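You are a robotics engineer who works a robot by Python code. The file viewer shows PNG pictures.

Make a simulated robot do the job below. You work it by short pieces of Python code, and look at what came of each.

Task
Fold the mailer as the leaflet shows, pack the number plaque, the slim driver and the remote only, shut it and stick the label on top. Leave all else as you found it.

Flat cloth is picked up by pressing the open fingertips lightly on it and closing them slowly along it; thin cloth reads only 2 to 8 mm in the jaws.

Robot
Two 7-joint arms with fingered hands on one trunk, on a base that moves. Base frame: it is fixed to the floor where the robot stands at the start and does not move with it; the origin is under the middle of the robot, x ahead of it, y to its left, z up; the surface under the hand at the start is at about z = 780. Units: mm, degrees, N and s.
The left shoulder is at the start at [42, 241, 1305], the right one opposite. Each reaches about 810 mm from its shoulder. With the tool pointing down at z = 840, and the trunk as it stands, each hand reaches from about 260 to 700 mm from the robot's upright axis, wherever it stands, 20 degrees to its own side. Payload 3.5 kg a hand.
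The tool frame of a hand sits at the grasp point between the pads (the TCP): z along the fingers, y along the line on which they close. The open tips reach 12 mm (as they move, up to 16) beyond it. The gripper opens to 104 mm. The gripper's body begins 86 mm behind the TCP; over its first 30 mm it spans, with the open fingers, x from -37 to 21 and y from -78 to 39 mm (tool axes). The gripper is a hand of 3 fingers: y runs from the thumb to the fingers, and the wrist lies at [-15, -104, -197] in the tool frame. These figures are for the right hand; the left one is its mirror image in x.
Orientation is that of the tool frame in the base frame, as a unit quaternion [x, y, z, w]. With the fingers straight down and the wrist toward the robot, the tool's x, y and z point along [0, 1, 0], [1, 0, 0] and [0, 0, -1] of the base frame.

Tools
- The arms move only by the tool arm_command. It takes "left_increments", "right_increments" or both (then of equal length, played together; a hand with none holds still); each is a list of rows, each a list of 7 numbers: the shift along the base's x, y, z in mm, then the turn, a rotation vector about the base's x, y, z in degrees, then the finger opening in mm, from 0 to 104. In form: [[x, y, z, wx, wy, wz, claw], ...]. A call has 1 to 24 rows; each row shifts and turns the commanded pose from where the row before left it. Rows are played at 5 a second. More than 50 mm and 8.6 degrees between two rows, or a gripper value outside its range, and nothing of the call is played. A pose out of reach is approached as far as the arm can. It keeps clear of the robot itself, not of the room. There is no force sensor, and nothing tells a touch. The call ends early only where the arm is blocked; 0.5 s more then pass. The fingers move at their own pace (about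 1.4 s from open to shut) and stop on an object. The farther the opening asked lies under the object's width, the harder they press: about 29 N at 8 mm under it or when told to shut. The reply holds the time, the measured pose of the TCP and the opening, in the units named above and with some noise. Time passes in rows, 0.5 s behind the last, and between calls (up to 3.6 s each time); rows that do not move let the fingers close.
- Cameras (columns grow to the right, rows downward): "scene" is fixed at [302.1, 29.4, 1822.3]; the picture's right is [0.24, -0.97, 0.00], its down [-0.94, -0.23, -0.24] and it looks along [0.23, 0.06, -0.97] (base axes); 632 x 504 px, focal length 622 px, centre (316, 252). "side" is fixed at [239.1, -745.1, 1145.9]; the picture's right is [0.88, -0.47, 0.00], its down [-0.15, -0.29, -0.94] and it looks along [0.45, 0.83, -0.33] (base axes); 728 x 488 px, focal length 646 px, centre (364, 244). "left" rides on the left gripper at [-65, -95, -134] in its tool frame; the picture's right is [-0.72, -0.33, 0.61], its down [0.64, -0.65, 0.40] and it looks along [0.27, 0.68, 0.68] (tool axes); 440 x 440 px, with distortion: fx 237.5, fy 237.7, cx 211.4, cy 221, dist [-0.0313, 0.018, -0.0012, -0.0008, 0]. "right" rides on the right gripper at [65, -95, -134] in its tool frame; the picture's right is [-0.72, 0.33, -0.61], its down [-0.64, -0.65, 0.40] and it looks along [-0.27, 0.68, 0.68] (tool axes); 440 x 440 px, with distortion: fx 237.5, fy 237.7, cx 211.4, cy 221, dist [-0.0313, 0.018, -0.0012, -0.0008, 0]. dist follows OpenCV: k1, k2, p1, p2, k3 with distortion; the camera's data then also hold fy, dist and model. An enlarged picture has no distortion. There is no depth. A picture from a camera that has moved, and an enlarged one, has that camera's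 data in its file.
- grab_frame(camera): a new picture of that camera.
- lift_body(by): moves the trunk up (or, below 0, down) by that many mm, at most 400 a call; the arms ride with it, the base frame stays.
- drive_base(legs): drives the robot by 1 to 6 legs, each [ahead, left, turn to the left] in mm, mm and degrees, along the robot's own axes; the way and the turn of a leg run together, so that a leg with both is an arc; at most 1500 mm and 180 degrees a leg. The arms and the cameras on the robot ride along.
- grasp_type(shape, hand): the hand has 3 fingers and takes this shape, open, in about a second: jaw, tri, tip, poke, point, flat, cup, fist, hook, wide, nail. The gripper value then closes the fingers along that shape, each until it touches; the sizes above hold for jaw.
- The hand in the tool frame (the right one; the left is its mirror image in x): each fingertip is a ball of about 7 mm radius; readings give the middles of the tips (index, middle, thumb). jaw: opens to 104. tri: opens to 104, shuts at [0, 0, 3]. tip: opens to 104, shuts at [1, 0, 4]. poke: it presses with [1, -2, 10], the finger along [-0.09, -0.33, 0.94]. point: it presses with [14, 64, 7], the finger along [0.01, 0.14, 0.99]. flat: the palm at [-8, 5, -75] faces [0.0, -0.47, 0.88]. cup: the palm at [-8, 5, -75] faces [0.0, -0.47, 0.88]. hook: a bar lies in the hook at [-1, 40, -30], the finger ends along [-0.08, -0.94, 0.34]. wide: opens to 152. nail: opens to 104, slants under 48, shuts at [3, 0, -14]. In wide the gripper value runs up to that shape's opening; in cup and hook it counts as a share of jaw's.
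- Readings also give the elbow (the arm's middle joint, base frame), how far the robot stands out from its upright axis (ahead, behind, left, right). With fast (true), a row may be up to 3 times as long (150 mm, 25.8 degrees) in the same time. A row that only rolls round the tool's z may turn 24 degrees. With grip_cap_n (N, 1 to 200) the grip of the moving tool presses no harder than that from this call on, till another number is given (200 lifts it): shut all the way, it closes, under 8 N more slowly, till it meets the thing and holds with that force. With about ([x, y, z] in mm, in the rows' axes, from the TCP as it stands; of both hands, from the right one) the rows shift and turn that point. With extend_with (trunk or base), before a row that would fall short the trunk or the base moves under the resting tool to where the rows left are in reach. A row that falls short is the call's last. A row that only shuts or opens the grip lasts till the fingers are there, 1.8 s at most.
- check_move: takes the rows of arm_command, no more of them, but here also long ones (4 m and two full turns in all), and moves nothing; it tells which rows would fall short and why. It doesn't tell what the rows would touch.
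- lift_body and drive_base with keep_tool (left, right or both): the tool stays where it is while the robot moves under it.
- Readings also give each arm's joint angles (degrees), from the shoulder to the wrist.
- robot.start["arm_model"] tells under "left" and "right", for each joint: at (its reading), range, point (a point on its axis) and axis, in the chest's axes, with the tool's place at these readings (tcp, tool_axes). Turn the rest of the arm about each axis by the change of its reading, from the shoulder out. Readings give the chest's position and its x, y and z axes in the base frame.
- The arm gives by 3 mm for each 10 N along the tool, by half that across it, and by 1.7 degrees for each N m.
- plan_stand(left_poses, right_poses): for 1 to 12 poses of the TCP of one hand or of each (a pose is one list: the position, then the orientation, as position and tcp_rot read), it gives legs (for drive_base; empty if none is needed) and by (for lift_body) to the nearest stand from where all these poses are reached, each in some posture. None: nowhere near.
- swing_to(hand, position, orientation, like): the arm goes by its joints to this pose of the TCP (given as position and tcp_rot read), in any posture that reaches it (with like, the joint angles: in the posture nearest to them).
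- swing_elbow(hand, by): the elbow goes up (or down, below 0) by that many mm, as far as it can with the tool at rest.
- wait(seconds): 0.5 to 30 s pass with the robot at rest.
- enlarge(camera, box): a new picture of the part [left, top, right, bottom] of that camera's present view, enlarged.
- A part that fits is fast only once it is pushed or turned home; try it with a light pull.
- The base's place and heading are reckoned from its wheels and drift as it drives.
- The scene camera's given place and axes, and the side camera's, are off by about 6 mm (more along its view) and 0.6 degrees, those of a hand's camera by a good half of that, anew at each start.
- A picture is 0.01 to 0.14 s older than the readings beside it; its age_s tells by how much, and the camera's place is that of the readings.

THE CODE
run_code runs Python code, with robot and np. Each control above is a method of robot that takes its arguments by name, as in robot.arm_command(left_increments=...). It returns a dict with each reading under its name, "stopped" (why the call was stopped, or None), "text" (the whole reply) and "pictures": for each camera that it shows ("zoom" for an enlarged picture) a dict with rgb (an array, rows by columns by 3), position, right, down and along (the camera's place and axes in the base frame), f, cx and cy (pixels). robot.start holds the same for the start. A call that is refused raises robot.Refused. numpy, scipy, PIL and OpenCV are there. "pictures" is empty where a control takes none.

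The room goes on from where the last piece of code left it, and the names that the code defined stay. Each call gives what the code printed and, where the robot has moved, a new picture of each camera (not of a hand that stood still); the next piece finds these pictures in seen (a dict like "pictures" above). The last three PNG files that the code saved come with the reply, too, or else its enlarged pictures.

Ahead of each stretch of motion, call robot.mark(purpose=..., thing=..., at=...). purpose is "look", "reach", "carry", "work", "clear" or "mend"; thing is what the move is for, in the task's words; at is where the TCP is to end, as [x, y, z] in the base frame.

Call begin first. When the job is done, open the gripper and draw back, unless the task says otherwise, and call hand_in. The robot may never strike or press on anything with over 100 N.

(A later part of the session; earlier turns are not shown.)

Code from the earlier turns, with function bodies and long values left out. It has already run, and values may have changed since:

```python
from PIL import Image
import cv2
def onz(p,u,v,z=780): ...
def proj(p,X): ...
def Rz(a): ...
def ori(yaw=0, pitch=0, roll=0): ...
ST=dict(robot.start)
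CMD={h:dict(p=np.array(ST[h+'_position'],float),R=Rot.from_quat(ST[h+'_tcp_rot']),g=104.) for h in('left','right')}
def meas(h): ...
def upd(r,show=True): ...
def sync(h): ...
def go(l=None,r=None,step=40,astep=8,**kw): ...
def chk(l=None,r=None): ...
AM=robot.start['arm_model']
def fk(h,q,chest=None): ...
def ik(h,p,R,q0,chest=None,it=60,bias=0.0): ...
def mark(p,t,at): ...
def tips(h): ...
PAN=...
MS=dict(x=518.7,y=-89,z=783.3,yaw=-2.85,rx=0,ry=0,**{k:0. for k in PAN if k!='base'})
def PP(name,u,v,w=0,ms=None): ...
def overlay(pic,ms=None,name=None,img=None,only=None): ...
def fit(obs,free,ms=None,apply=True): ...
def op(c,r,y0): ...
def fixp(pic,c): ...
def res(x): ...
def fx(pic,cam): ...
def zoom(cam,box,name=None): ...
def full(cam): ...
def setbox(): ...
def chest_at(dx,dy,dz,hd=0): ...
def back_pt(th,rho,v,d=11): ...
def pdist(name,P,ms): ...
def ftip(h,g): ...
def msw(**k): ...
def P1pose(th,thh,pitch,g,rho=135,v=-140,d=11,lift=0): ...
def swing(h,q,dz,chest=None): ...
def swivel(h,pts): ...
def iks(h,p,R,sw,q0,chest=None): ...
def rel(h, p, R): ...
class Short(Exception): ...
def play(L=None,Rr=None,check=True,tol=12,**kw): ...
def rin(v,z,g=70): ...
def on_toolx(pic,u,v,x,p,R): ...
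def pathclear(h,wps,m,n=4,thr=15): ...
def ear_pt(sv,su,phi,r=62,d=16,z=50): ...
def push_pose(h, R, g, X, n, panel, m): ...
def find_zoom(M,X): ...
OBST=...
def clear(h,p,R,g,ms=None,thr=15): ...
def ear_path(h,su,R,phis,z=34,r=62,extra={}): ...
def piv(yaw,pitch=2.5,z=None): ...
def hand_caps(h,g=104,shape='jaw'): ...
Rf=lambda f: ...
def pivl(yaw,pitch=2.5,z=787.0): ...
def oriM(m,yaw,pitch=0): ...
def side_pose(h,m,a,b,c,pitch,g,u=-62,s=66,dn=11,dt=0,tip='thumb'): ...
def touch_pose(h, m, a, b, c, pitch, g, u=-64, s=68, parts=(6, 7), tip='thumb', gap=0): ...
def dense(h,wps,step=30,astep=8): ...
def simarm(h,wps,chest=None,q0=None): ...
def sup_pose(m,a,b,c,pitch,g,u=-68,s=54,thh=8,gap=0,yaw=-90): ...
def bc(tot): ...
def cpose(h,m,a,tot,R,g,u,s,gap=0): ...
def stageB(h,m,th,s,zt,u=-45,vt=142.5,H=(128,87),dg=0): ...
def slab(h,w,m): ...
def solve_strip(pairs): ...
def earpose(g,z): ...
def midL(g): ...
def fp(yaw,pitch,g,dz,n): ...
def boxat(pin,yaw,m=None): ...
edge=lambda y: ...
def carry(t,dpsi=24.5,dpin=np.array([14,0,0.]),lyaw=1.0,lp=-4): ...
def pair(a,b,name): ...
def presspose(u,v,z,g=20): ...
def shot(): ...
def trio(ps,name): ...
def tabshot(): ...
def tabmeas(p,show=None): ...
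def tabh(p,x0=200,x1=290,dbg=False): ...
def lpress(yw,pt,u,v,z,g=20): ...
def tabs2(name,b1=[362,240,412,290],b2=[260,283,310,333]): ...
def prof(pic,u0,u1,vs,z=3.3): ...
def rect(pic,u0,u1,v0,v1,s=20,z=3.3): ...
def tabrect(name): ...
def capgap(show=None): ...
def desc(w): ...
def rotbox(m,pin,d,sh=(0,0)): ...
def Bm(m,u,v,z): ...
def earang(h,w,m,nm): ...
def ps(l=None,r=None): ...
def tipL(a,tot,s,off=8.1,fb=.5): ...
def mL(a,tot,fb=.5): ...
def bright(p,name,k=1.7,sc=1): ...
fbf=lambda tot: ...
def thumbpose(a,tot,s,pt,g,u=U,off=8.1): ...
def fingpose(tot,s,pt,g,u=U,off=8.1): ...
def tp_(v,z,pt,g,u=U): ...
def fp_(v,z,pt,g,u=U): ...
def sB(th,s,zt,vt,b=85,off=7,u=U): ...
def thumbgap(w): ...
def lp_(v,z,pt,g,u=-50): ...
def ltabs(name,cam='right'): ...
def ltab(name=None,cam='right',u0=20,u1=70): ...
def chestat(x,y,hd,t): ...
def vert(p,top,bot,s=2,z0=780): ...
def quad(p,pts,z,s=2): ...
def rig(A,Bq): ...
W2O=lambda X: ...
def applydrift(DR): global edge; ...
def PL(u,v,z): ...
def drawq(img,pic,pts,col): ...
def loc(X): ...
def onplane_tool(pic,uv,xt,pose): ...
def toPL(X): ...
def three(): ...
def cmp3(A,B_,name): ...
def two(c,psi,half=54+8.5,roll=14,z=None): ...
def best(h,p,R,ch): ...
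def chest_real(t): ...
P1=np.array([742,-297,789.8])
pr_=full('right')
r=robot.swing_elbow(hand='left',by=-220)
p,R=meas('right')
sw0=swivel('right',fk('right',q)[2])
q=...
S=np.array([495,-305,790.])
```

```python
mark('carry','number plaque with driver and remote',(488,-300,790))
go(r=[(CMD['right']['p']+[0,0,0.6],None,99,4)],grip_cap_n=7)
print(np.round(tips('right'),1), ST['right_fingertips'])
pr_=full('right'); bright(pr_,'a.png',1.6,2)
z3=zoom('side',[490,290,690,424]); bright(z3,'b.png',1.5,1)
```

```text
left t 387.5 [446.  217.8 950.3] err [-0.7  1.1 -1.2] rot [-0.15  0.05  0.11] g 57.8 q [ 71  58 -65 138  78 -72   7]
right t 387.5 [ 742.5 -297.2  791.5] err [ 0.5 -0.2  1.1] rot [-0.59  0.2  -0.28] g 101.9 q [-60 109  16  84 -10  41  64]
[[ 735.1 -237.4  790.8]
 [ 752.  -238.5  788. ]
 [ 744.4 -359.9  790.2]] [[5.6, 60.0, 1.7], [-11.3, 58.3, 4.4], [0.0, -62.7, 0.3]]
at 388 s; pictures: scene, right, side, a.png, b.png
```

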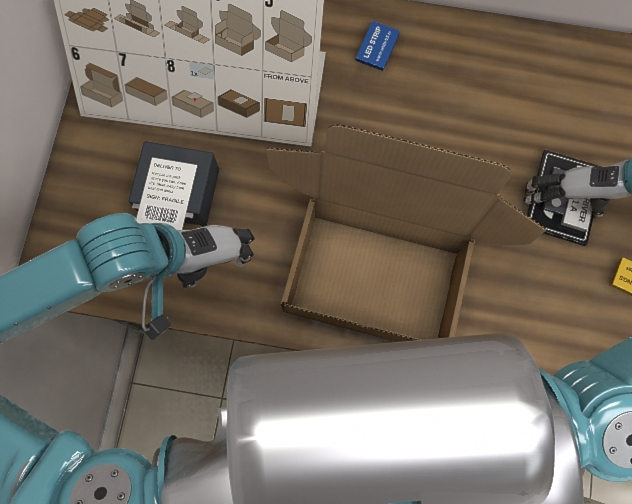

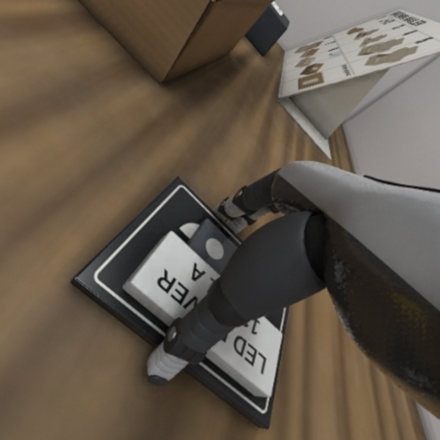

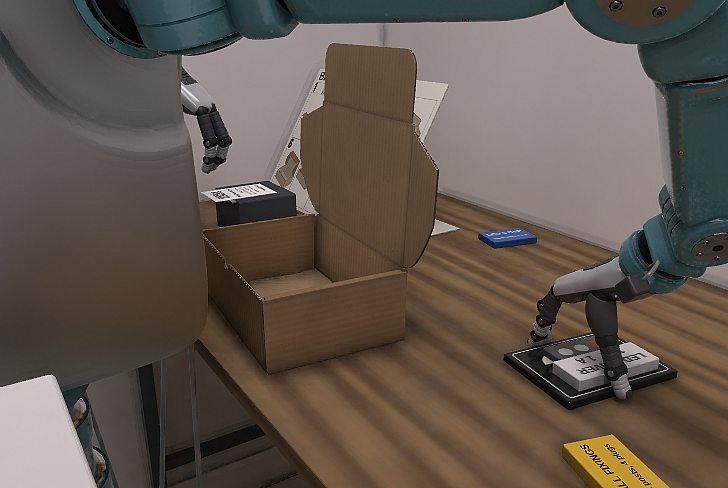

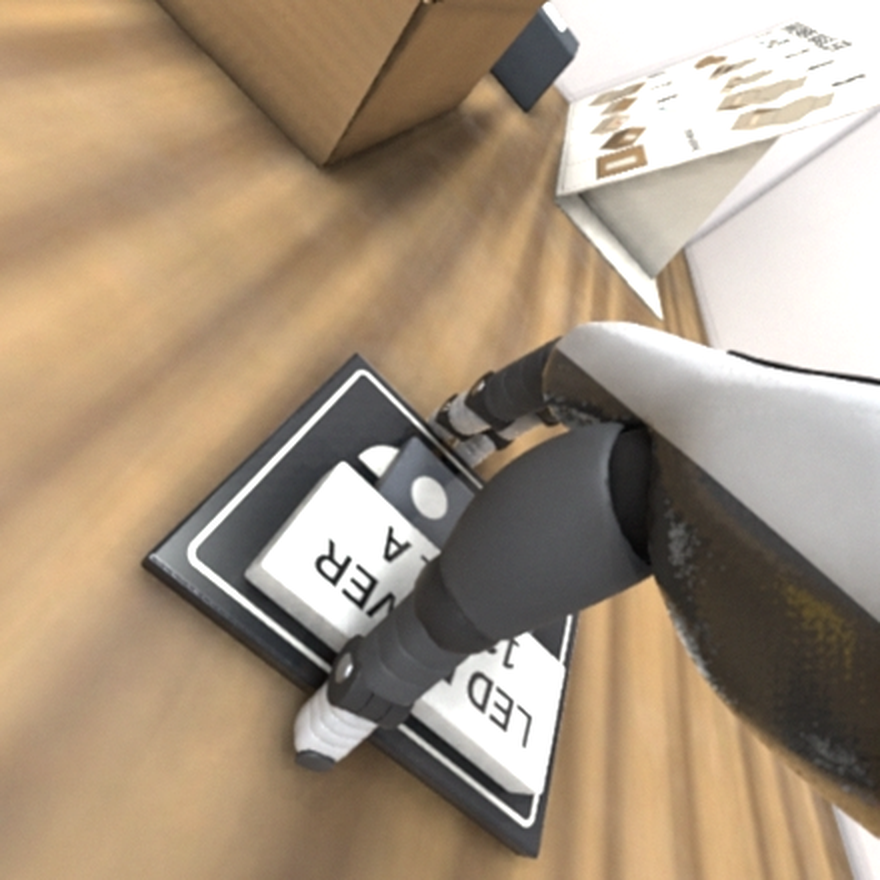

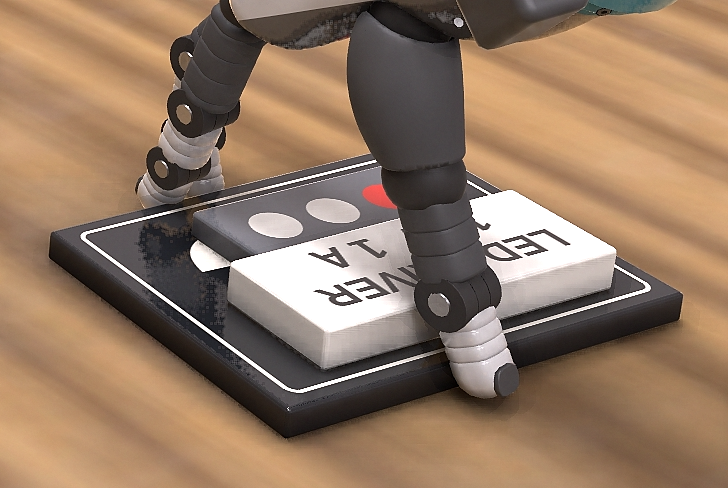

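```python
z_=789.6
go(r=[((730,-296,z_),None,99,2),((660,-292,z_),ori(90,1.8),99,4),((580,-293,z_),ori(85,1.8),99,4)])
print(np.round(tips('right'),1), ST['right_fingertips'])
pr_=full('right'); bright(pr_,'a.png',1.6,2)
```

```text
left t 390.0 [446.1 217.8 950.4] err [-0.6  1.1 -1.1] rot [-0.15  0.05  0.11] g 57.8 q [ 71  58 -65 138  78 -72   7]
right t 390.0 [ 582.3 -291.5  791.7] err [2.3 1.5 2.1] rot [-0.43 -0.13  0.18] g 105.0 q [  4 105 -58 121   1  14  45]
[[ 582.9 -230.9  790.8]
 [ 597.5 -233.3  790.2]
 [ 576.9 -353.7  789.4]] [[4.5, 60.4, 2.3], [-10.3, 59.2, 3.0], [0.2, -62.5, 0.8]]
at 390 s; pictures: scene, right, side, a.png
```

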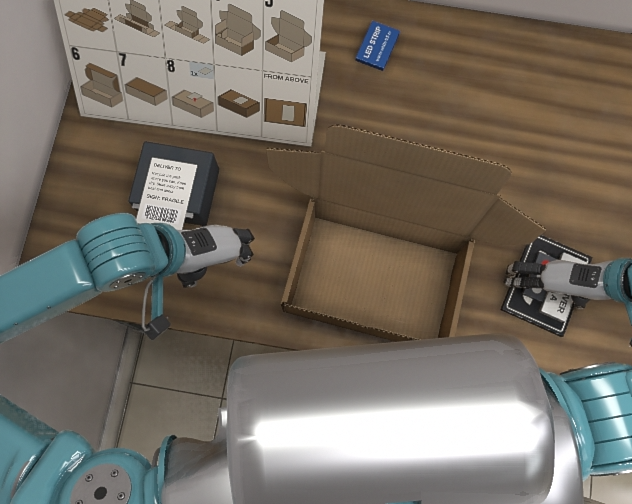

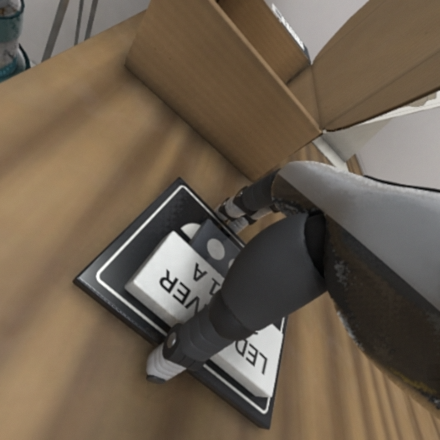

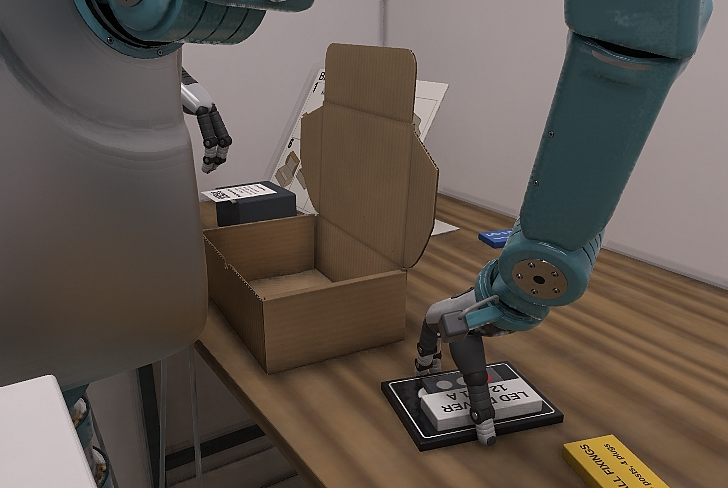

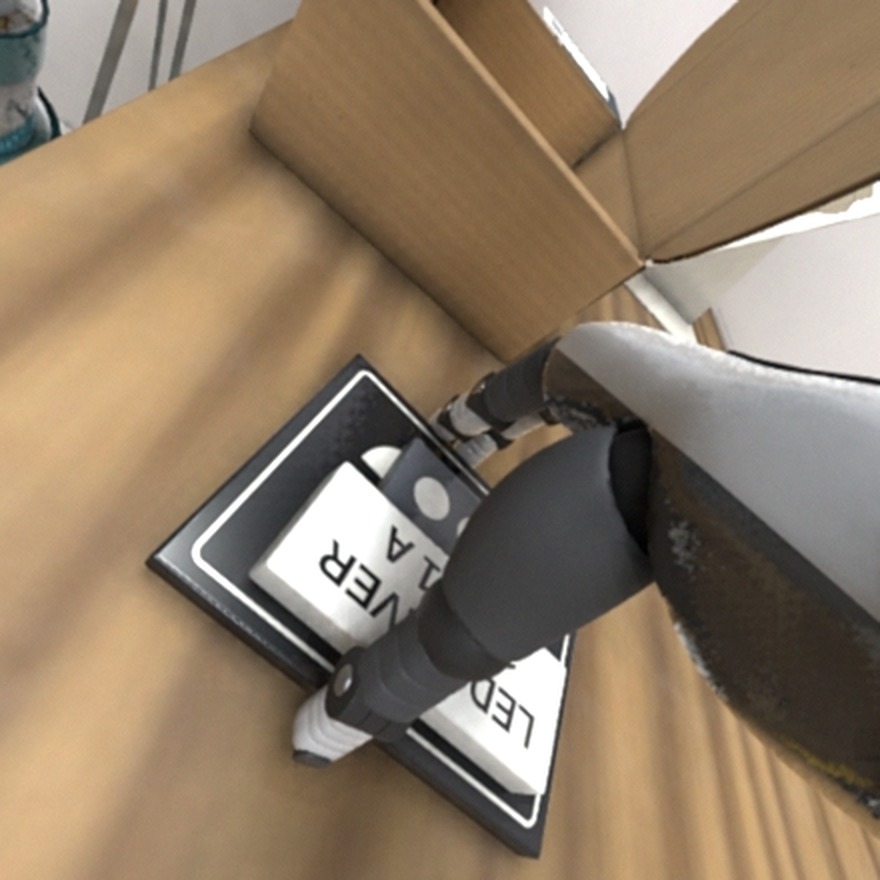

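```python
def plq(pic,uvs,z=789.0):
    C=[onz(pic,*uv,z) for uv in uvs]; cen=(C[0]+C[2])/2; e=C[2]-C[1]; e2=C[0]-C[1]
    print('sizes',np.linalg.norm(e).round(1),np.linalg.norm(e2).round(1),'yaws',np.degrees(np.arctan2(e[1],e[0])).round(1),(np.degrees(np.arctan2(e2[1],e2[0]))-90).round(1),'cen',cen)
    return cen,(np.degrees(np.arctan2(e[1],e[0]))*2+np.degrees(np.arctan2(e2[1],e2[0]))-90)/3
cen,yw=plq(pr_,[(359/2,354/2),(147/2,561/2),(539/2,857/2)])
p,R=meas('right'); off=R.inv().apply(cen-p); print(off,yw-85)
for c,psi in (((505,-305),-15),((505,-298),-15),((500,-300),-12)):
    T=two((*c,791),psi,roll=15.5); T2=two((*c,900),psi,roll=15.5)
    print(c,psi,clear('left',*T['left'],70,MS,thr=30),'|',clear('left',*T2['left'],70,MS,thr=30))
```

```text
sizes 149.5 110.7 yaws -9.0 -9.9 cen [ 597.3  -295.46  789.  ]
[-15.27  -2.76   2.68] -94.28786491825426
(505, -305) -15 TABLETOP/m3 -3 table/m3 -3 | flapR/m1+28 flapR/m2+29
(505, -298) -15 TABLETOP/m3 -3 table/m3 -3 | flapR/m1+24 flapR/m2+25
(500, -300) -12 TABLETOP/m3 -3 table/m3 -3 |
at 390 s; pictures: none, as the robot has not moved
```

```python
Re=ori(80.3,1.8); pe=np.array([503,-302,789.])-Re.apply(off); pe[2]=789.6; pe[:2]-=[1.5,1.0]; print(pe)
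go(r=[(pe,Re,99,5)])
pr_=full('right'); bright(pr_,'a.png',1.6,2)
mark('clear','number plaque with driver and remote',pe+[0,0,45])
go(r=[(pe+[0,0,1.5],None,122,3),(pe+[0,0,45],None,122,2)])
print(ST['right_elbow'])
pr2=full('right'); bright(pr2,'b.png',1.6,2)
```

```text
[ 486.9  -297.79  789.6 ]
left t 391.5 [446.4 218.  950.2] err [-0.3  1.3 -1.3] rot [-0.15  0.05  0.11] g 57.8 q [ 71  58 -65 138  78 -72   7]
right t 391.5 [ 488.1 -296.8  790. ] err [1.2  0.99 0.4 ] rot [-0.3   0.06 -0.06] g 106.0 q [  49  109 -113  134   20    5   13]
left t 393.8 [446.3 217.7 950.3] err [-0.4  1.  -1.2] rot [-0.15  0.05  0.11] g 57.8 q [ 71  58 -65 138  78 -72   7]
right t 393.8 [ 488.6 -297.4  834.3] err [ 1.7   0.39 -0.3 ] rot [-0.29  0.18 -0.05] g 122.1 q [ 36 117 -99 140  19   8  17]
[436.9, -524.8, 1279.0]
at 394 s; pictures: scene, right, side, a.png, b.png
```

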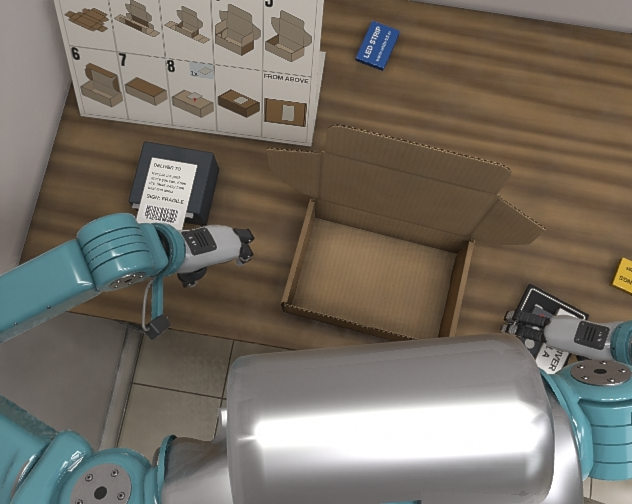

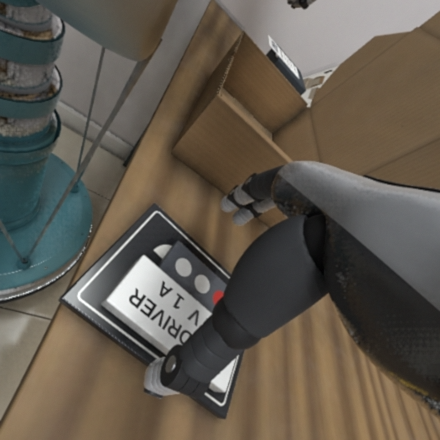

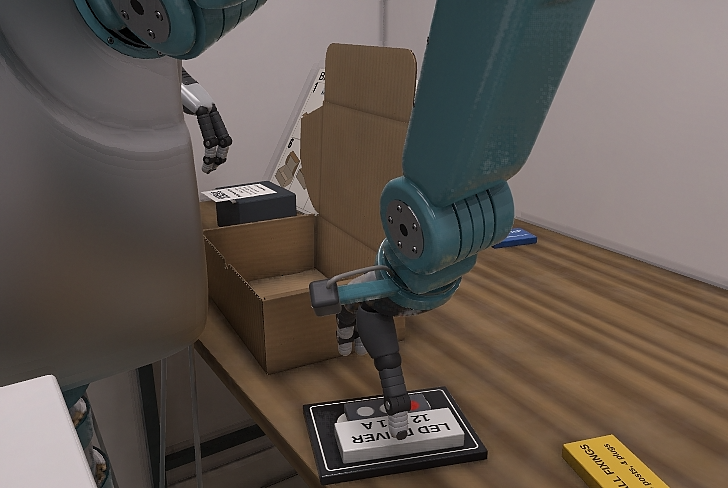

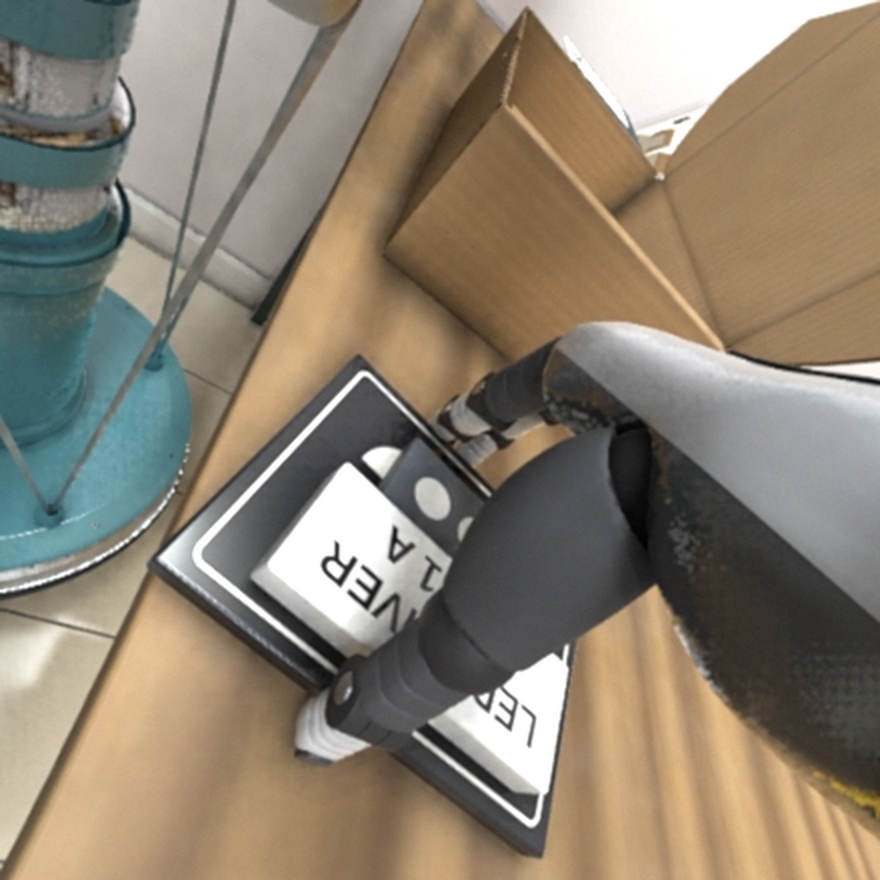

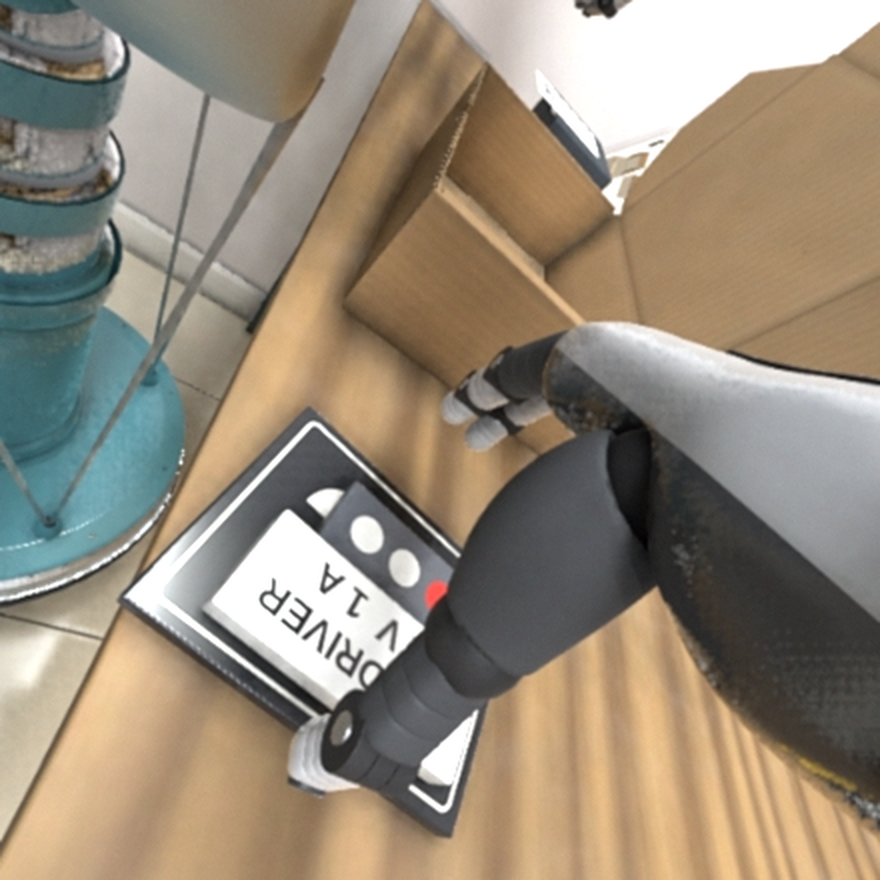

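```python
cen,yw=plq(pr2,[(310/2,407/2),(119/2,599/2),(449/2,837/2)])
PLQ=np.r_[cen[:2],780.]; YP=yw
OBST['plaque']=((PLQ[0],PLQ[1],790.),(75,55,12),YP)
HD=-17; TR=10
chA=chest_real(TR); chB=chestat(152,-2,HD,TR)
pR=CMD['right']['p']+[0,0,128]; RR=CMD['right']['R']
# posture after riding up
q_now=np.array(ST['right_joint angles'])
qA,e=ik('right',pR,RR,q_now,chA); print('after lift',np.round(qA),e)
# after keep_tool drive
q=qA.copy()
for s in np.linspace(0.1,1,10):
    q,e=ik('right',pR,RR,q,chestat(194.3+(152-194.3)*s,-60+58*s,25.7+(HD-25.7)*s,TR))
qB=q; print('after drive',np.round(qB),e)
T=two((*PLQ[:2],900),YP,half=85,roll=15.5); pT,RT=T['right']
for nm,ch,q0 in (('before',chA,qA),('after',chB,qB)):
    for sw in (50,70,90,110):
        q1,e=iks('right',pT,RT,sw,AM['right']['at'],ch)
        P=np.array([fk('right',q0+(q1-q0)*s,ch)[0] for s in np.linspace(0,1,11)])
        print(nm,sw,np.round(q1).astype(int),round(e,1),'box',np.round(P.min(0)),np.round(P.max(0)),'elb',np.round(fk('right',q1,ch)[2][3]))
```

```text
sizes 147.4 109.7 yaws -13.7 -14.2 cen [ 500.77 -302.67  789.  ]
after lift [ 25. 113. -88. 137.  19.   7.  23.] 0.03802444008483626
after drive [-64. 145.  25.  96.   1.  32.  64.] 39.08656281339528
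before 50 [-37 -21  63 133  53 -65 -19] 0.0 box [ 480. -385.  900.] [ 691.  -24. 1070.] elb [ 136. -261. 1086.]
before 70 [-52 -11  49 133  53 -50  -5] 0.0 box [ 480. -385.  900.] [ 622.  -30. 1014.] elb [ 104. -330. 1131.]
before 90 [-64   2  39 133  46 -35  13] 0.0 box [ 479. -385.  900.] [568. -48. 978.] elb [ 101. -401. 1182.]
before 110 [-65   2  38 133  45 -35  14] 0.3 box [ 478. -385.  900.] [566. -50. 977.] elb [ 102. -405. 1184.]
after 50 [  1  39 -11 110  39 -57  23] 0.0 box [ 427. -629.  900.] [ 539. -313. 1054.] elb [  83. -427. 1078.]
after 70 [  9  54 -30 110  40 -46  39] 0.0 box [ 433. -609.  900.] [ 528. -313. 1047.] elb [  92. -481. 1130.]
after 90 [ 31  65 -61 110  35 -36  60] 0.0 box [ 419. -613.  900.] [ 518. -313. 1051.] elb [ 121. -519. 1190.]
after 110 [  70   66 -109  110   21  -28   89] 0.0 box [ 377. -627.  900.] [ 507. -313. 1059.] elb [ 165. -535. 1250.]
at 394 s; pictures: none, as the robot has not moved
```

```python
res_=[]
for pos in ((520,-370,950),(560,-400,950),(600,-380,960),(540,-330,960)):
  for yw_ in (20,45,70):
    for sw in (70,90,110,125):
        q1,e=iks('right',np.array(pos,float),ori(yw_,0,8),sw,AM['right']['at'],chA)
        if e>0.5 or q1[1]>85: continue
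        rng=np.array(AM['right']['range']); mg=np.minimum(q1-rng[:,0],rng[:,1]-q1).min()
        F=[fk('right',qA+(q1-qA)*s,chA) for s in np.linspace(0,1,9)]; P=np.array([f[0] for f in F])
        L=np.linalg.norm(np.diff(P,axis=0),axis=1).sum()
        res_.append((round(L),pos,yw_,sw,round(mg),np.round(q1).astype(int),np.round(P.min(0)),np.round(P.max(0))))
res_.sort(key=lambda x:x[0])
for x in res_[:14]: print(x)
```

```text
(286, (600, -380, 960), 70, 110, 1, array([-65,  61,  48, 107, 112, -58, -65]), array([ 487., -380.,  903.]), array([ 611., -251.,  963.]))
(289, (540, -330, 960), 70, 110, 1, array([-65,  50,  46, 124,  98, -56, -53]), array([ 487., -330.,  922.]), array([ 558., -187.,  963.]))
(294, (540, -330, 960), 70, 90, 3, array([-63,  49,  45, 124,  97, -58, -53]), array([ 487., -330.,  923.]), array([ 562., -185.,  963.]))
(301, (600, -380, 960), 70, 90, 8, array([-58,  57,  46, 107, 107, -63, -63]), array([ 487., -380.,  908.]), array([ 624., -246.,  963.]))
(322, (560, -400, 950), 70, 110, 1, array([-65,  51,  49, 109, 108, -62, -69]), array([ 487., -400.,  896.]), array([ 595., -233.,  963.]))
(332, (560, -400, 950), 70, 90, 5, array([-61,  49,  49, 109, 106, -65, -68]), array([ 487., -400.,  900.]), array([ 603., -229.,  963.]))
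(333, (520, -370, 950), 70, 110, 1, array([-65,  43,  48, 120, 100, -63, -64]), array([ 487., -370.,  910.]), array([ 562., -190.,  963.]))
(335, (520, -370, 950), 70, 90, 2, array([-64,  42,  48, 120, 100, -63, -63]), array([ 487., -370.,  911.]), array([ 564., -189.,  963.]))
(351, (540, -330, 960), 70, 70, 19, array([-47,  37,  45, 124,  88, -76, -52]), array([ 487., -330.,  934.]), array([ 596., -167.,  963.]))
(361, (600, -380, 960), 70, 70, 26, array([-40,  46,  45, 107,  95, -79, -60]), array([ 487., -380.,  928.]), array([ 664., -228.,  963.]))
(362, (600, -380, 960), 45, 110, 1, array([-65,  50,  49, 116,  96, -47, -37]), array([ 487., -380.,  924.]), array([ 613., -188.,  963.]))
(367, (600, -380, 960), 45, 90, 3, array([-63,  49,  49, 116,  94, -49, -37]), array([ 487., -380.,  926.]), array([ 616., -186.,  963.]))
(382, (540, -330, 960), 45, 110, 1, array([-65,  39,  46, 132,  81, -49, -27]), array([ 487., -330.,  942.]), array([ 559., -134.,  963.]))
(383, (540, -330, 960), 45, 90, 1, array([-65,  38,  46, 132,  81, -49, -27]), array([ 487., -330.,  942.]), array([ 559., -134.,  963.]))
at 394 s; pictures: none, as the robot has not moved
```

```python
def ride(p,R,b0,b1):
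    Rr=Rz(b1[2]-b0[2]); return Rr.apply(np.array(p)-[b0[0],b0[1],0])+[b1[0],b1[1],0],Rr*R
b0=(194.3,-60.1,25.7); b1=(152,-2,HD)
def swingsim(h,q0,q1,ch,g=60,n=13):
    P=[];txt=[]
    for s in np.linspace(0,1,n):
        p,R,pts=fk(h,q0+(q1-q0)*s,ch); P.append(p); c=clear(h,p,R,g,MS,thr=40)
        if c: txt.append((np.round(p).astype(int).tolist(),c[:50]))
    P=np.array(P); return round(np.linalg.norm(np.diff(P,axis=0),axis=1).sum()),np.round(P.min(0)),np.round(P.max(0)),txt
for keepfrac in (0,0.3,0.5):
    bm=tuple(b0[i]+(b1[i]-b0[i])*keepfrac for i in range(3))
    q=qA.copy()
    for s in np.linspace(0,keepfrac,6)[1:]:
        q,e=ik('right',pR,RR,q,chestat(*[b0[i]+(b1[i]-b0[i])*s for i in range(3)],TR))
    print('keep',keepfrac,np.round(q),fk('right',q,chB)[0])
    for sw in (70,90,110):
        q1,e=iks('right',pT,RT,sw,AM['right']['at'],chB)
        print('   ',sw,np.round(q1).astype(int),swingsim('right',q,q1,chB))
```

```text
keep 0 [ 24. 113. -88. 137.  19.   7.  23.] [ 205.83 -375.11  962.6 ]
    70 [  9  54 -30 110  40 -46  39] (286, array([ 206., -391.,  900.]), array([ 480., -375.,  963.]), [([206, -375, 963], 'CABINET/t3 9 '), ([232, -382, 949], 'CABINET/t3 -4 '), ([261, -387, 938], 'CABINET/t3 -8 '), ([290, -390, 928], 'CABINET/t3 2 '), ([319, -391, 921], 'CABINET/t2 28 ')])
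    90 [ 31  65 -61 110  35 -36  60] (292, array([ 206., -404.,  899.]), array([ 480., -375.,  963.]), [([206, -375, 963], 'CABINET/t3 9 '), ([225, -383, 950], 'CABINET/t3 -3 '), ([247, -390, 939], 'CABINET/t3 -8 '), ([269, -395, 929], 'CABINET/t3 -8 '), ([292, -399, 921], 'CABINET/t2 1 '), ([316, -402, 914], 'CABINET/t2 23 '), ([341, -403, 908], 'CABINET/t1 42 ')])
    110 [  70   66 -109  110   21  -28   89] (295, array([ 206., -385.,  889.]), array([ 480., -375.,  963.]), [([206, -375, 963], 'CABINET/t3 9 '), ([220, -379, 950], 'CABINET/t3 -4 '), ([237, -381, 937], 'CABINET/t3 -8 '), ([255, -383, 926], 'CABINET/t3 -8 '), ([274, -384, 916], 'CABINET/t2 -10 '), ([296, -385, 907], 'CABINET/t2 4 '), ([318, -385, 900], 'CABINET/t1 21 '), ([343, -385, 894], 'CABINET/t1 44 ')])
keep 0.3 [-26. 114. -29. 130.  11.  10.  41.] [ 289.54 -375.32  962.6 ]
    70 [  9  54 -30 110  40 -46  39] (246, array([ 290., -445.,  900.]), array([ 480., -375.,  963.]), [([290, -375, 963], 'CABINET/t3 17 '), ([313, -391, 957], 'CABINET/t3 31 '), ([335, -405, 952], 'CABINET/t3 47 ')])
    90 [ 31  65 -61 110  35 -36  60] (245, array([ 290., -443.,  900.]), array([ 480., -375.,  963.]), [([290, -375, 963], 'CABINET/t3 17 '), ([306, -394, 958], 'CABINET/t3 23 '), ([320, -411, 953], 'CABINET/t3 32 '), ([334, -424, 947], 'CABINET/t3 41 ')])
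    110 [  70   66 -109  110   21  -28   89] (247, array([ 290., -428.,  894.]), array([ 480., -375.,  963.]), [([290, -375, 963], 'CABINET/t3 17 '), ([297, -398, 958], 'CABINET/t3 15 '), ([305, -414, 952], 'CABINET/t3 15 '), ([313, -424, 943], 'CABINET/t3 20 '), ([324, -428, 934], 'CABINET/t3 29 '), ([337, -428, 924], 'CABINET/t2 40 ')])
keep 0.5 [-46. 123.  -4. 122.  11.  15.  47.] [ 347.1  -364.66  962.6 ]
    70 [  9  54 -30 110  40 -46  39] (301, array([ 347., -496.,  900.]), array([ 480., -365.,  967.]), [])
    90 [ 31  65 -61 110  35 -36  60] (302, array([ 347., -494.,  900.]), array([ 480., -365.,  967.]), [])
    110 [  70   66 -109  110   21  -28   89] (318, array([ 344., -487.,  896.]), array([ 480., -365.,  968.]), [([344, -484, 957], 'CABINET/t3 45 '), ([348, -487, 945], 'CABINET/t3 46 ')])
at 394 s; pictures: none, as the robot has not moved
```

```python
SC0=full('scene')
def leg(b0,b1):
    d=Rz(-b0[2]).apply([b1[0]-b0[0],b1[1]-b0[1],0]); th=np.radians(b1[2]-b0[2])
    if abs(th)>1e-3: d=Rz(-np.degrees(th)/2).apply(d)*(th/2)/np.sin(th/2)
    return [float(d[0]),float(d[1]),float(b1[2]-b0[2])]
mark('reach','number plaque with driver and remote',pT)
r=robot.lift_body(by=133,keep_tool='left'); upd(r); print([x for x in r['text'].split('\n') if x.split(':')[0] not in r], ST['chest position'], ST['trunk travel left (down, up)'])
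sync()
bm=tuple(b0[i]+(b1[i]-b0[i])*0.45 for i in range(3))
r=robot.drive_base(legs=[leg(ST['robot x, y, heading'],bm)],keep_tool='right'); upd(r); print([x for x in r['text'].split('\n') if x.split(':')[0] not in r], ST['robot x, y, heading'])
sync()
print(ride(*meas('right'),ST['robot x, y, heading'],b1)[0], ride(*meas('left'),ST['robot x, y, heading'],b1)[0])
```

```text
left t 396.3 [446.8 217.7 949.4] err [ 0.1  1.  -2.1] rot [-0.3   0.12  0.02] g 57.8 q [ 53  53 -76 122  63 -57  -4]
right t 396.3 [ 487.1 -297.3  965.1] err [  0.2    0.49 130.5 ] rot [-0.09 -0.19  0.06] g 122.1 q [ 23 114 -87 139  26   6  17]
[] [214.0, -52.4, 1315.3] [-412.0, 342.0]
Traceback (most recent call last):
  File "code302", line 9, in <module>
    sync()
    ~~~~^^
TypeError: sync() missing 1 required positional argument: 'h'
at 396 s; pictures: scene, right, side
```

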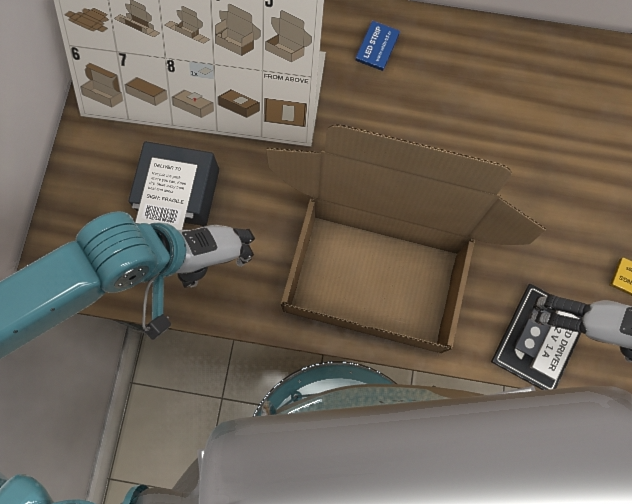

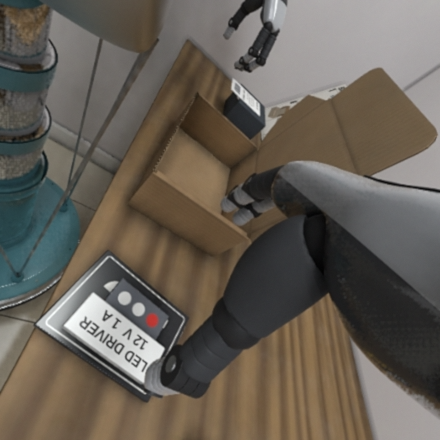

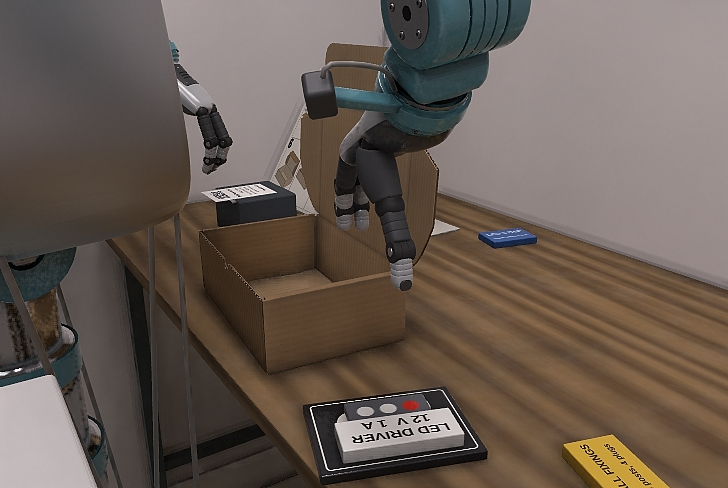

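```python
sync('right')
SC0=full('scene'); SD0=full('side'); RC0=full('right'); LC0=full('left')
bm=tuple(b0[i]+(b1[i]-b0[i])*0.45 for i in range(3))
r=robot.drive_base(legs=[leg(ST['robot x, y, heading'],bm)],keep_tool='right'); upd(r); print([x for x in r['text'].split('\n') if x.split(':')[0] not in r], ST['robot x, y, heading'], r['stopped'])
sync('right'); sync('left')
pr,_=ride(*meas('right'),ST['robot x, y, heading'],b1); print(pr, ride(*meas('left'),ST['robot x, y, heading'],b1)[0])
if pr[0]>320 and not r['stopped']:
    r=robot.drive_base(legs=[leg(ST['robot x, y, heading'],b1)]); upd(r); print([x for x in r['text'].split('\n') if x.split(':')[0] not in r], ST['robot x, y, heading'])
    sync('right'); sync('left')
```

```text
left t 399.5 [507.9 140.8 950.1] err [ 61.2 -75.9  -1.4] rot [ -0.19   0.11 -19.84] g 57.8 q [ 54  53 -76 122  63 -57  -4]
right t 399.5 [ 484.  -301.3  967.1] err [-3.1 -4.   2. ] rot [-0.07  0.48 -1.02] g 122.1 q [-41 123 -10 126  20  13  39]
[] [176.4, -36.1, 5.7] None
[ 333.43 -365.36  967.1 ] [526.09  33.27 950.1 ]
left t 401.4 [526.6  28.4 949.5] err [  18.7 -112.4   -0.6] rot [  0.03   0.09 -23.4 ] g 57.8 q [ 54  53 -76 122  63 -57  -4]
right t 401.4 [ 328.6 -367.   966.7] err [-155.4  -65.7   -0.4] rot [ -0.13  -0.23 -23.52] g 122.1 q [-41 123 -11 126  20  13  39]
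[] [153.9, -2.2, -17.7]
at 401 s; pictures: scene, right, left, side
```

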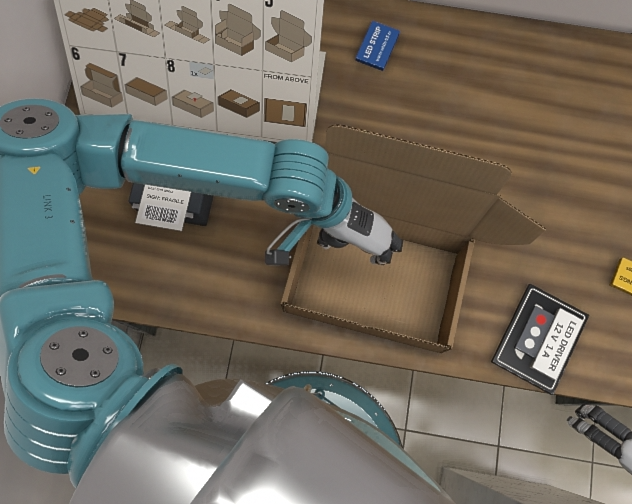

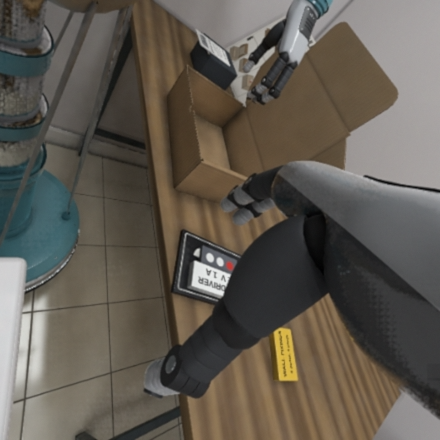

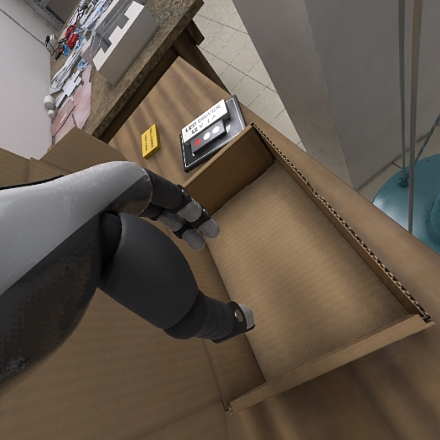

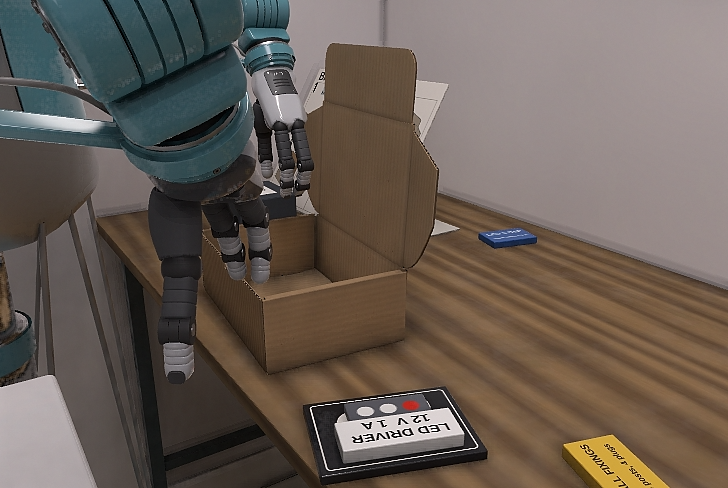

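```python
def grid(zs,name,k=1.6,cols=3,marks=None):
    W_=440; I=Image.new('RGB',(W_*cols,W_*((len(zs)+cols-1)//cols)))
    for i,z in enumerate(zs):
        im=np.clip(z['rgb'].astype(float)*k,0,255).astype(np.uint8).copy()
        for X in (marks[i] if marks else []):
            u,v=proj(z,np.array(X,float))
            if 0<u<im.shape[1] and 0<v<im.shape[0]: cv2.drawMarker(im,(int(round(u)),int(round(v))),(0,255,0),cv2.MARKER_CROSS,9,1)
        I.paste(Image.fromarray(im[:W_,:W_]),(W_*(i%cols),W_*(i//cols)))
    I.save(name)
def around(cam,pic,X,half):
    u,v=proj(pic,np.array(X,float)); H,W_=pic['rgb'].shape[:2]
    u=int(np.clip(u,half,W_-half)); v=int(np.clip(v,half,H-half)); return zoom(cam,[u-half,v-half,u+half,v+half])
LC1=full('left'); RC1=full('right')
overlay(LC1,MS,'b.png')
pc=[PL(-74,54.5,9),PL(-74,-54.5,9),PL(74,54.5,9)]
zs=[around('right',RC1,pc[0],20),around('right',RC1,pc[1],20),around('left',LC1,PL(74,54.5,9),20),around('left',LC1,PL(-74,-54.5,9),20),zoom('left',[400,295,440,335]),zoom('right',[155,168,195,208])]
grid(zs,'a.png',marks=[pc+[PL(74,-54.5,9)]]*6)
```

```text
at 401 s; pictures: b.png, a.png
```

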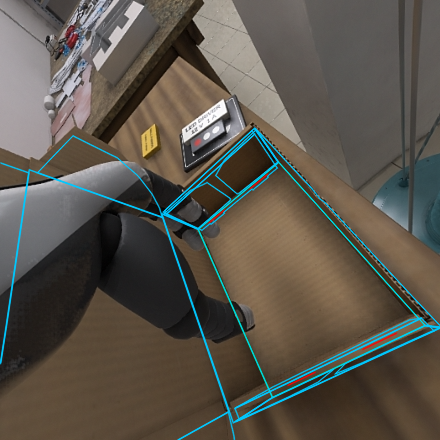

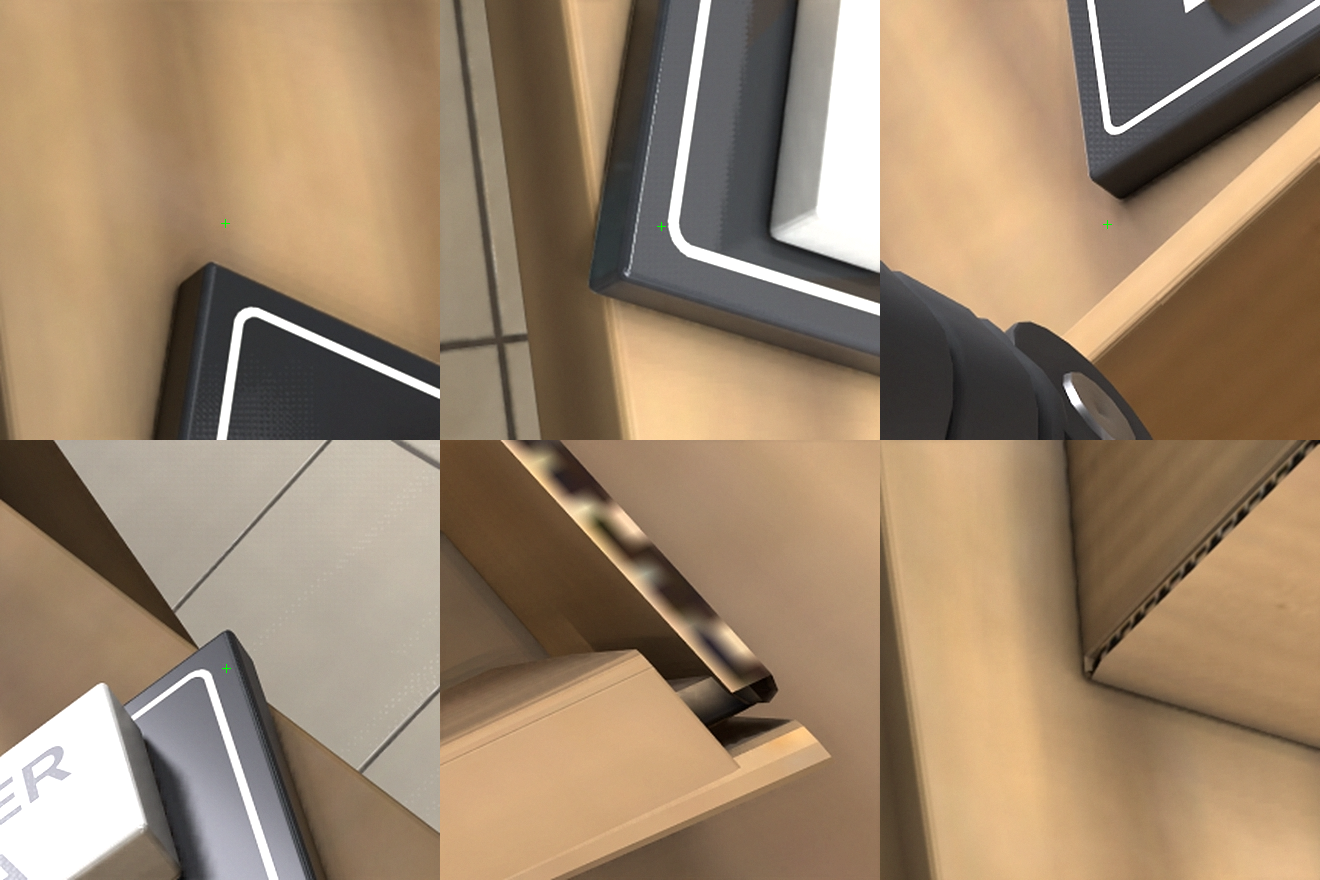

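```python
new=[onz(zs[0],210,264,789),onz(zs[1],186,274,789),onz(zs[2],211,176,789),onz(zs[3],229,191,789),onz(zs[4],390,316,869),onz(zs[5],212,240,780.5)]
print(np.round(new,1)); print([pc[0],pc[1],pc[2],pc[1]])
f1=zoom('scene',[270,290,300,320]); f2=zoom('side',[250,360,290,387]); f3=zoom('scene',[485,280,595,395]); f4=zoom('scene',[435,330,465,360])
I=Image.new('RGB',(1360,1000))
for z,xy in ((f1,(0,0)),(f2,(632,0)),(f3,(0,496)),(f4,(700,496))):
    I.paste(Image.fromarray(np.clip(z['rgb']*1.5,0,255).astype(np.uint8)),xy); print(z['rgb'].shape)
I.save('a.png')
print(PAN['sideL'][3], [PP('sideL',u,v,-3,MS) for u,v in PAN['sideL'][3]])
```

```text
[[ 438.2 -239.8  789. ]
 [ 409.7 -344.2  789. ]
 [ 584.3 -280.7  789. ]
 [ 411.  -345.2  789. ]
 [ 437.8  114.8  869. ]
 [ 433.9 -155.2  780.5]]
[array([ 441.99, -232.02,  789.  ]), array([ 415.86, -337.84,  789.  ]), array([ 585.67, -267.49,  789.  ]), array([ 415.86, -337.84,  789.  ])]
(504, 632, 3)
(488, 728, 3)
(504, 632, 3)
(504, 632, 3)
[(-87.4, 131), (-87.4, 218), (87.4, 218), (87.4, 131)] [array([437.73, 120.47, 783.3 ]), array([437.73, 120.47, 870.3 ]), array([612.53, 120.09, 870.3 ]), array([612.53, 120.09, 783.3 ])]
at 401 s; pictures: a.png
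```

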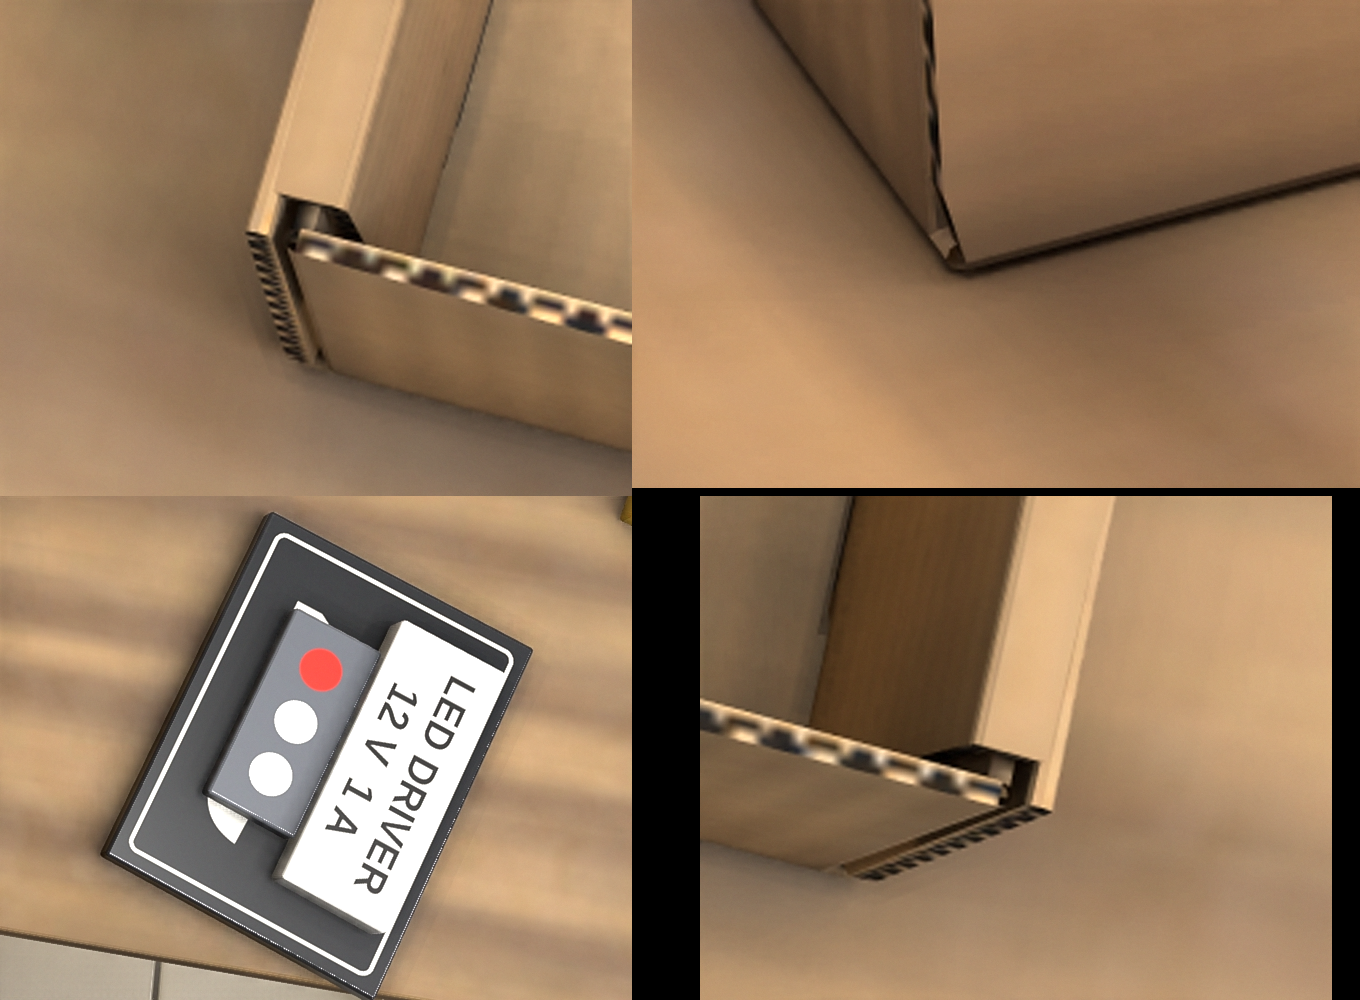

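```python
old=[onz(f3,109,853-496,789),onz(f3,375,995-496,789),onz(f3,273,513-496,789),onz(f3,375,995-496,789),onz(f1,246,231,869),onz(f2,962-632,272,780.5)]
print(np.round(old,1), onz(f4,1054-700,809-496,869), onz(f3,532,650-496,789))
A_=np.array(old)[:,:2]; B_=np.array(new)[:,:2]
DR2=rig(A_,B_)
print(np.round(B_-A_,1))
```

```text
[[ 444.2 -232.9  789. ]
 [ 419.2 -338.2  789. ]
 [ 588.2 -268.4  789. ]
 [ 419.2 -338.2  789. ]
 [ 433.2  121.8  869. ]
 [ 437.  -147.2  780.5]] [ 435.52 -149.28  869.  ] [ 561.87 -373.54  789.  ]
th -1.6508805875954138 t [1.61 5.2  0.  ] res [0.9 1.4 2.5 0.3 0.4 0.7]
[[ -6.   -6.9]
 [ -9.5  -6. ]
 [ -3.9 -12.3]
 [ -8.2  -7. ]
 [  4.7  -7. ]
 [ -3.1  -8. ]]
at 401 s; pictures: none, as the robot has not moved
```

```python
old2=[onz(f1,246,231,869),onz(f4,1054-700,809-496,869)]
R_=Rz(DR2[0]); o2=[R_.apply(x)+DR2[1] for x in old2]
applydrift(DR2)
print(o2, MS['x'],MS['y'],MS['yaw'])
e=o2[0]-o2[1]; yb=np.degrees(np.arctan2(e[1],e[0]))-90; c=(o2[0]+o2[1])/2+Rz(yb).apply([87.4,0,0]); print(c,yb,np.linalg.norm(e))
P4=[R_.apply(x)+DR2[1] for x in (old[0],old[1],old[2],onz(f3,532,650-496,789))]
PLQ=np.r_[np.mean(P4,0)[:2],780.]; e=(P4[2]+P4[3]-P4[0]-P4[1]); YP=np.degrees(np.arctan2(e[1],e[0])); print(PLQ,YP,[loc(x) for x in P4],[loc(x) for x in new[:4]])
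mark('reach','number plaque with driver and remote',PL(0,-70,11))
for h in('right','left'):
    r=robot.grasp_type(shape='tip',hand=h); upd(r,show=False); print(h,ST[h+'_fingertips'],ST[h+'_gripper_width']); CMD[h]['g']=104
z3=zoom('side',[130,60,330,400]); bright(z3,'a.png',1.6,2)
```

```text
[array([438.11, 114.48, 869.  ]), array([ 432.65, -156.57,  869.  ])] 525.8425506541159 -23.636751065811673 -1.7741111536697438
[522.76 -22.8  869.  ] -1.1530585643291005 271.1029411789426
[ 496.04 -312.43  780.  ] -15.526457908923108 [array([-74.3,  54.1,   9. ]), array([-73.3, -54.1,   9. ]), array([74. , 54.2,  9. ]), array([ 73.6, -54.2,   9. ])] [array([-75.2,  54.5,   9. ]), array([-74.7, -53.7,   9. ]), array([76.5, 54.2,  9. ]), array([-73.1, -54.4,   9. ])]
right [[0.1, 59.5, 2.0], [-8.9, -3.2, -41.0], [0.0, -59.7, 2.1]] 92.3
left [[-0.7, 57.5, 2.6], [9.1, -4.2, -41.2], [-0.1, -59.0, 1.6]] 96.4
at 404 s; pictures: scene, right, left, side, a.png
```

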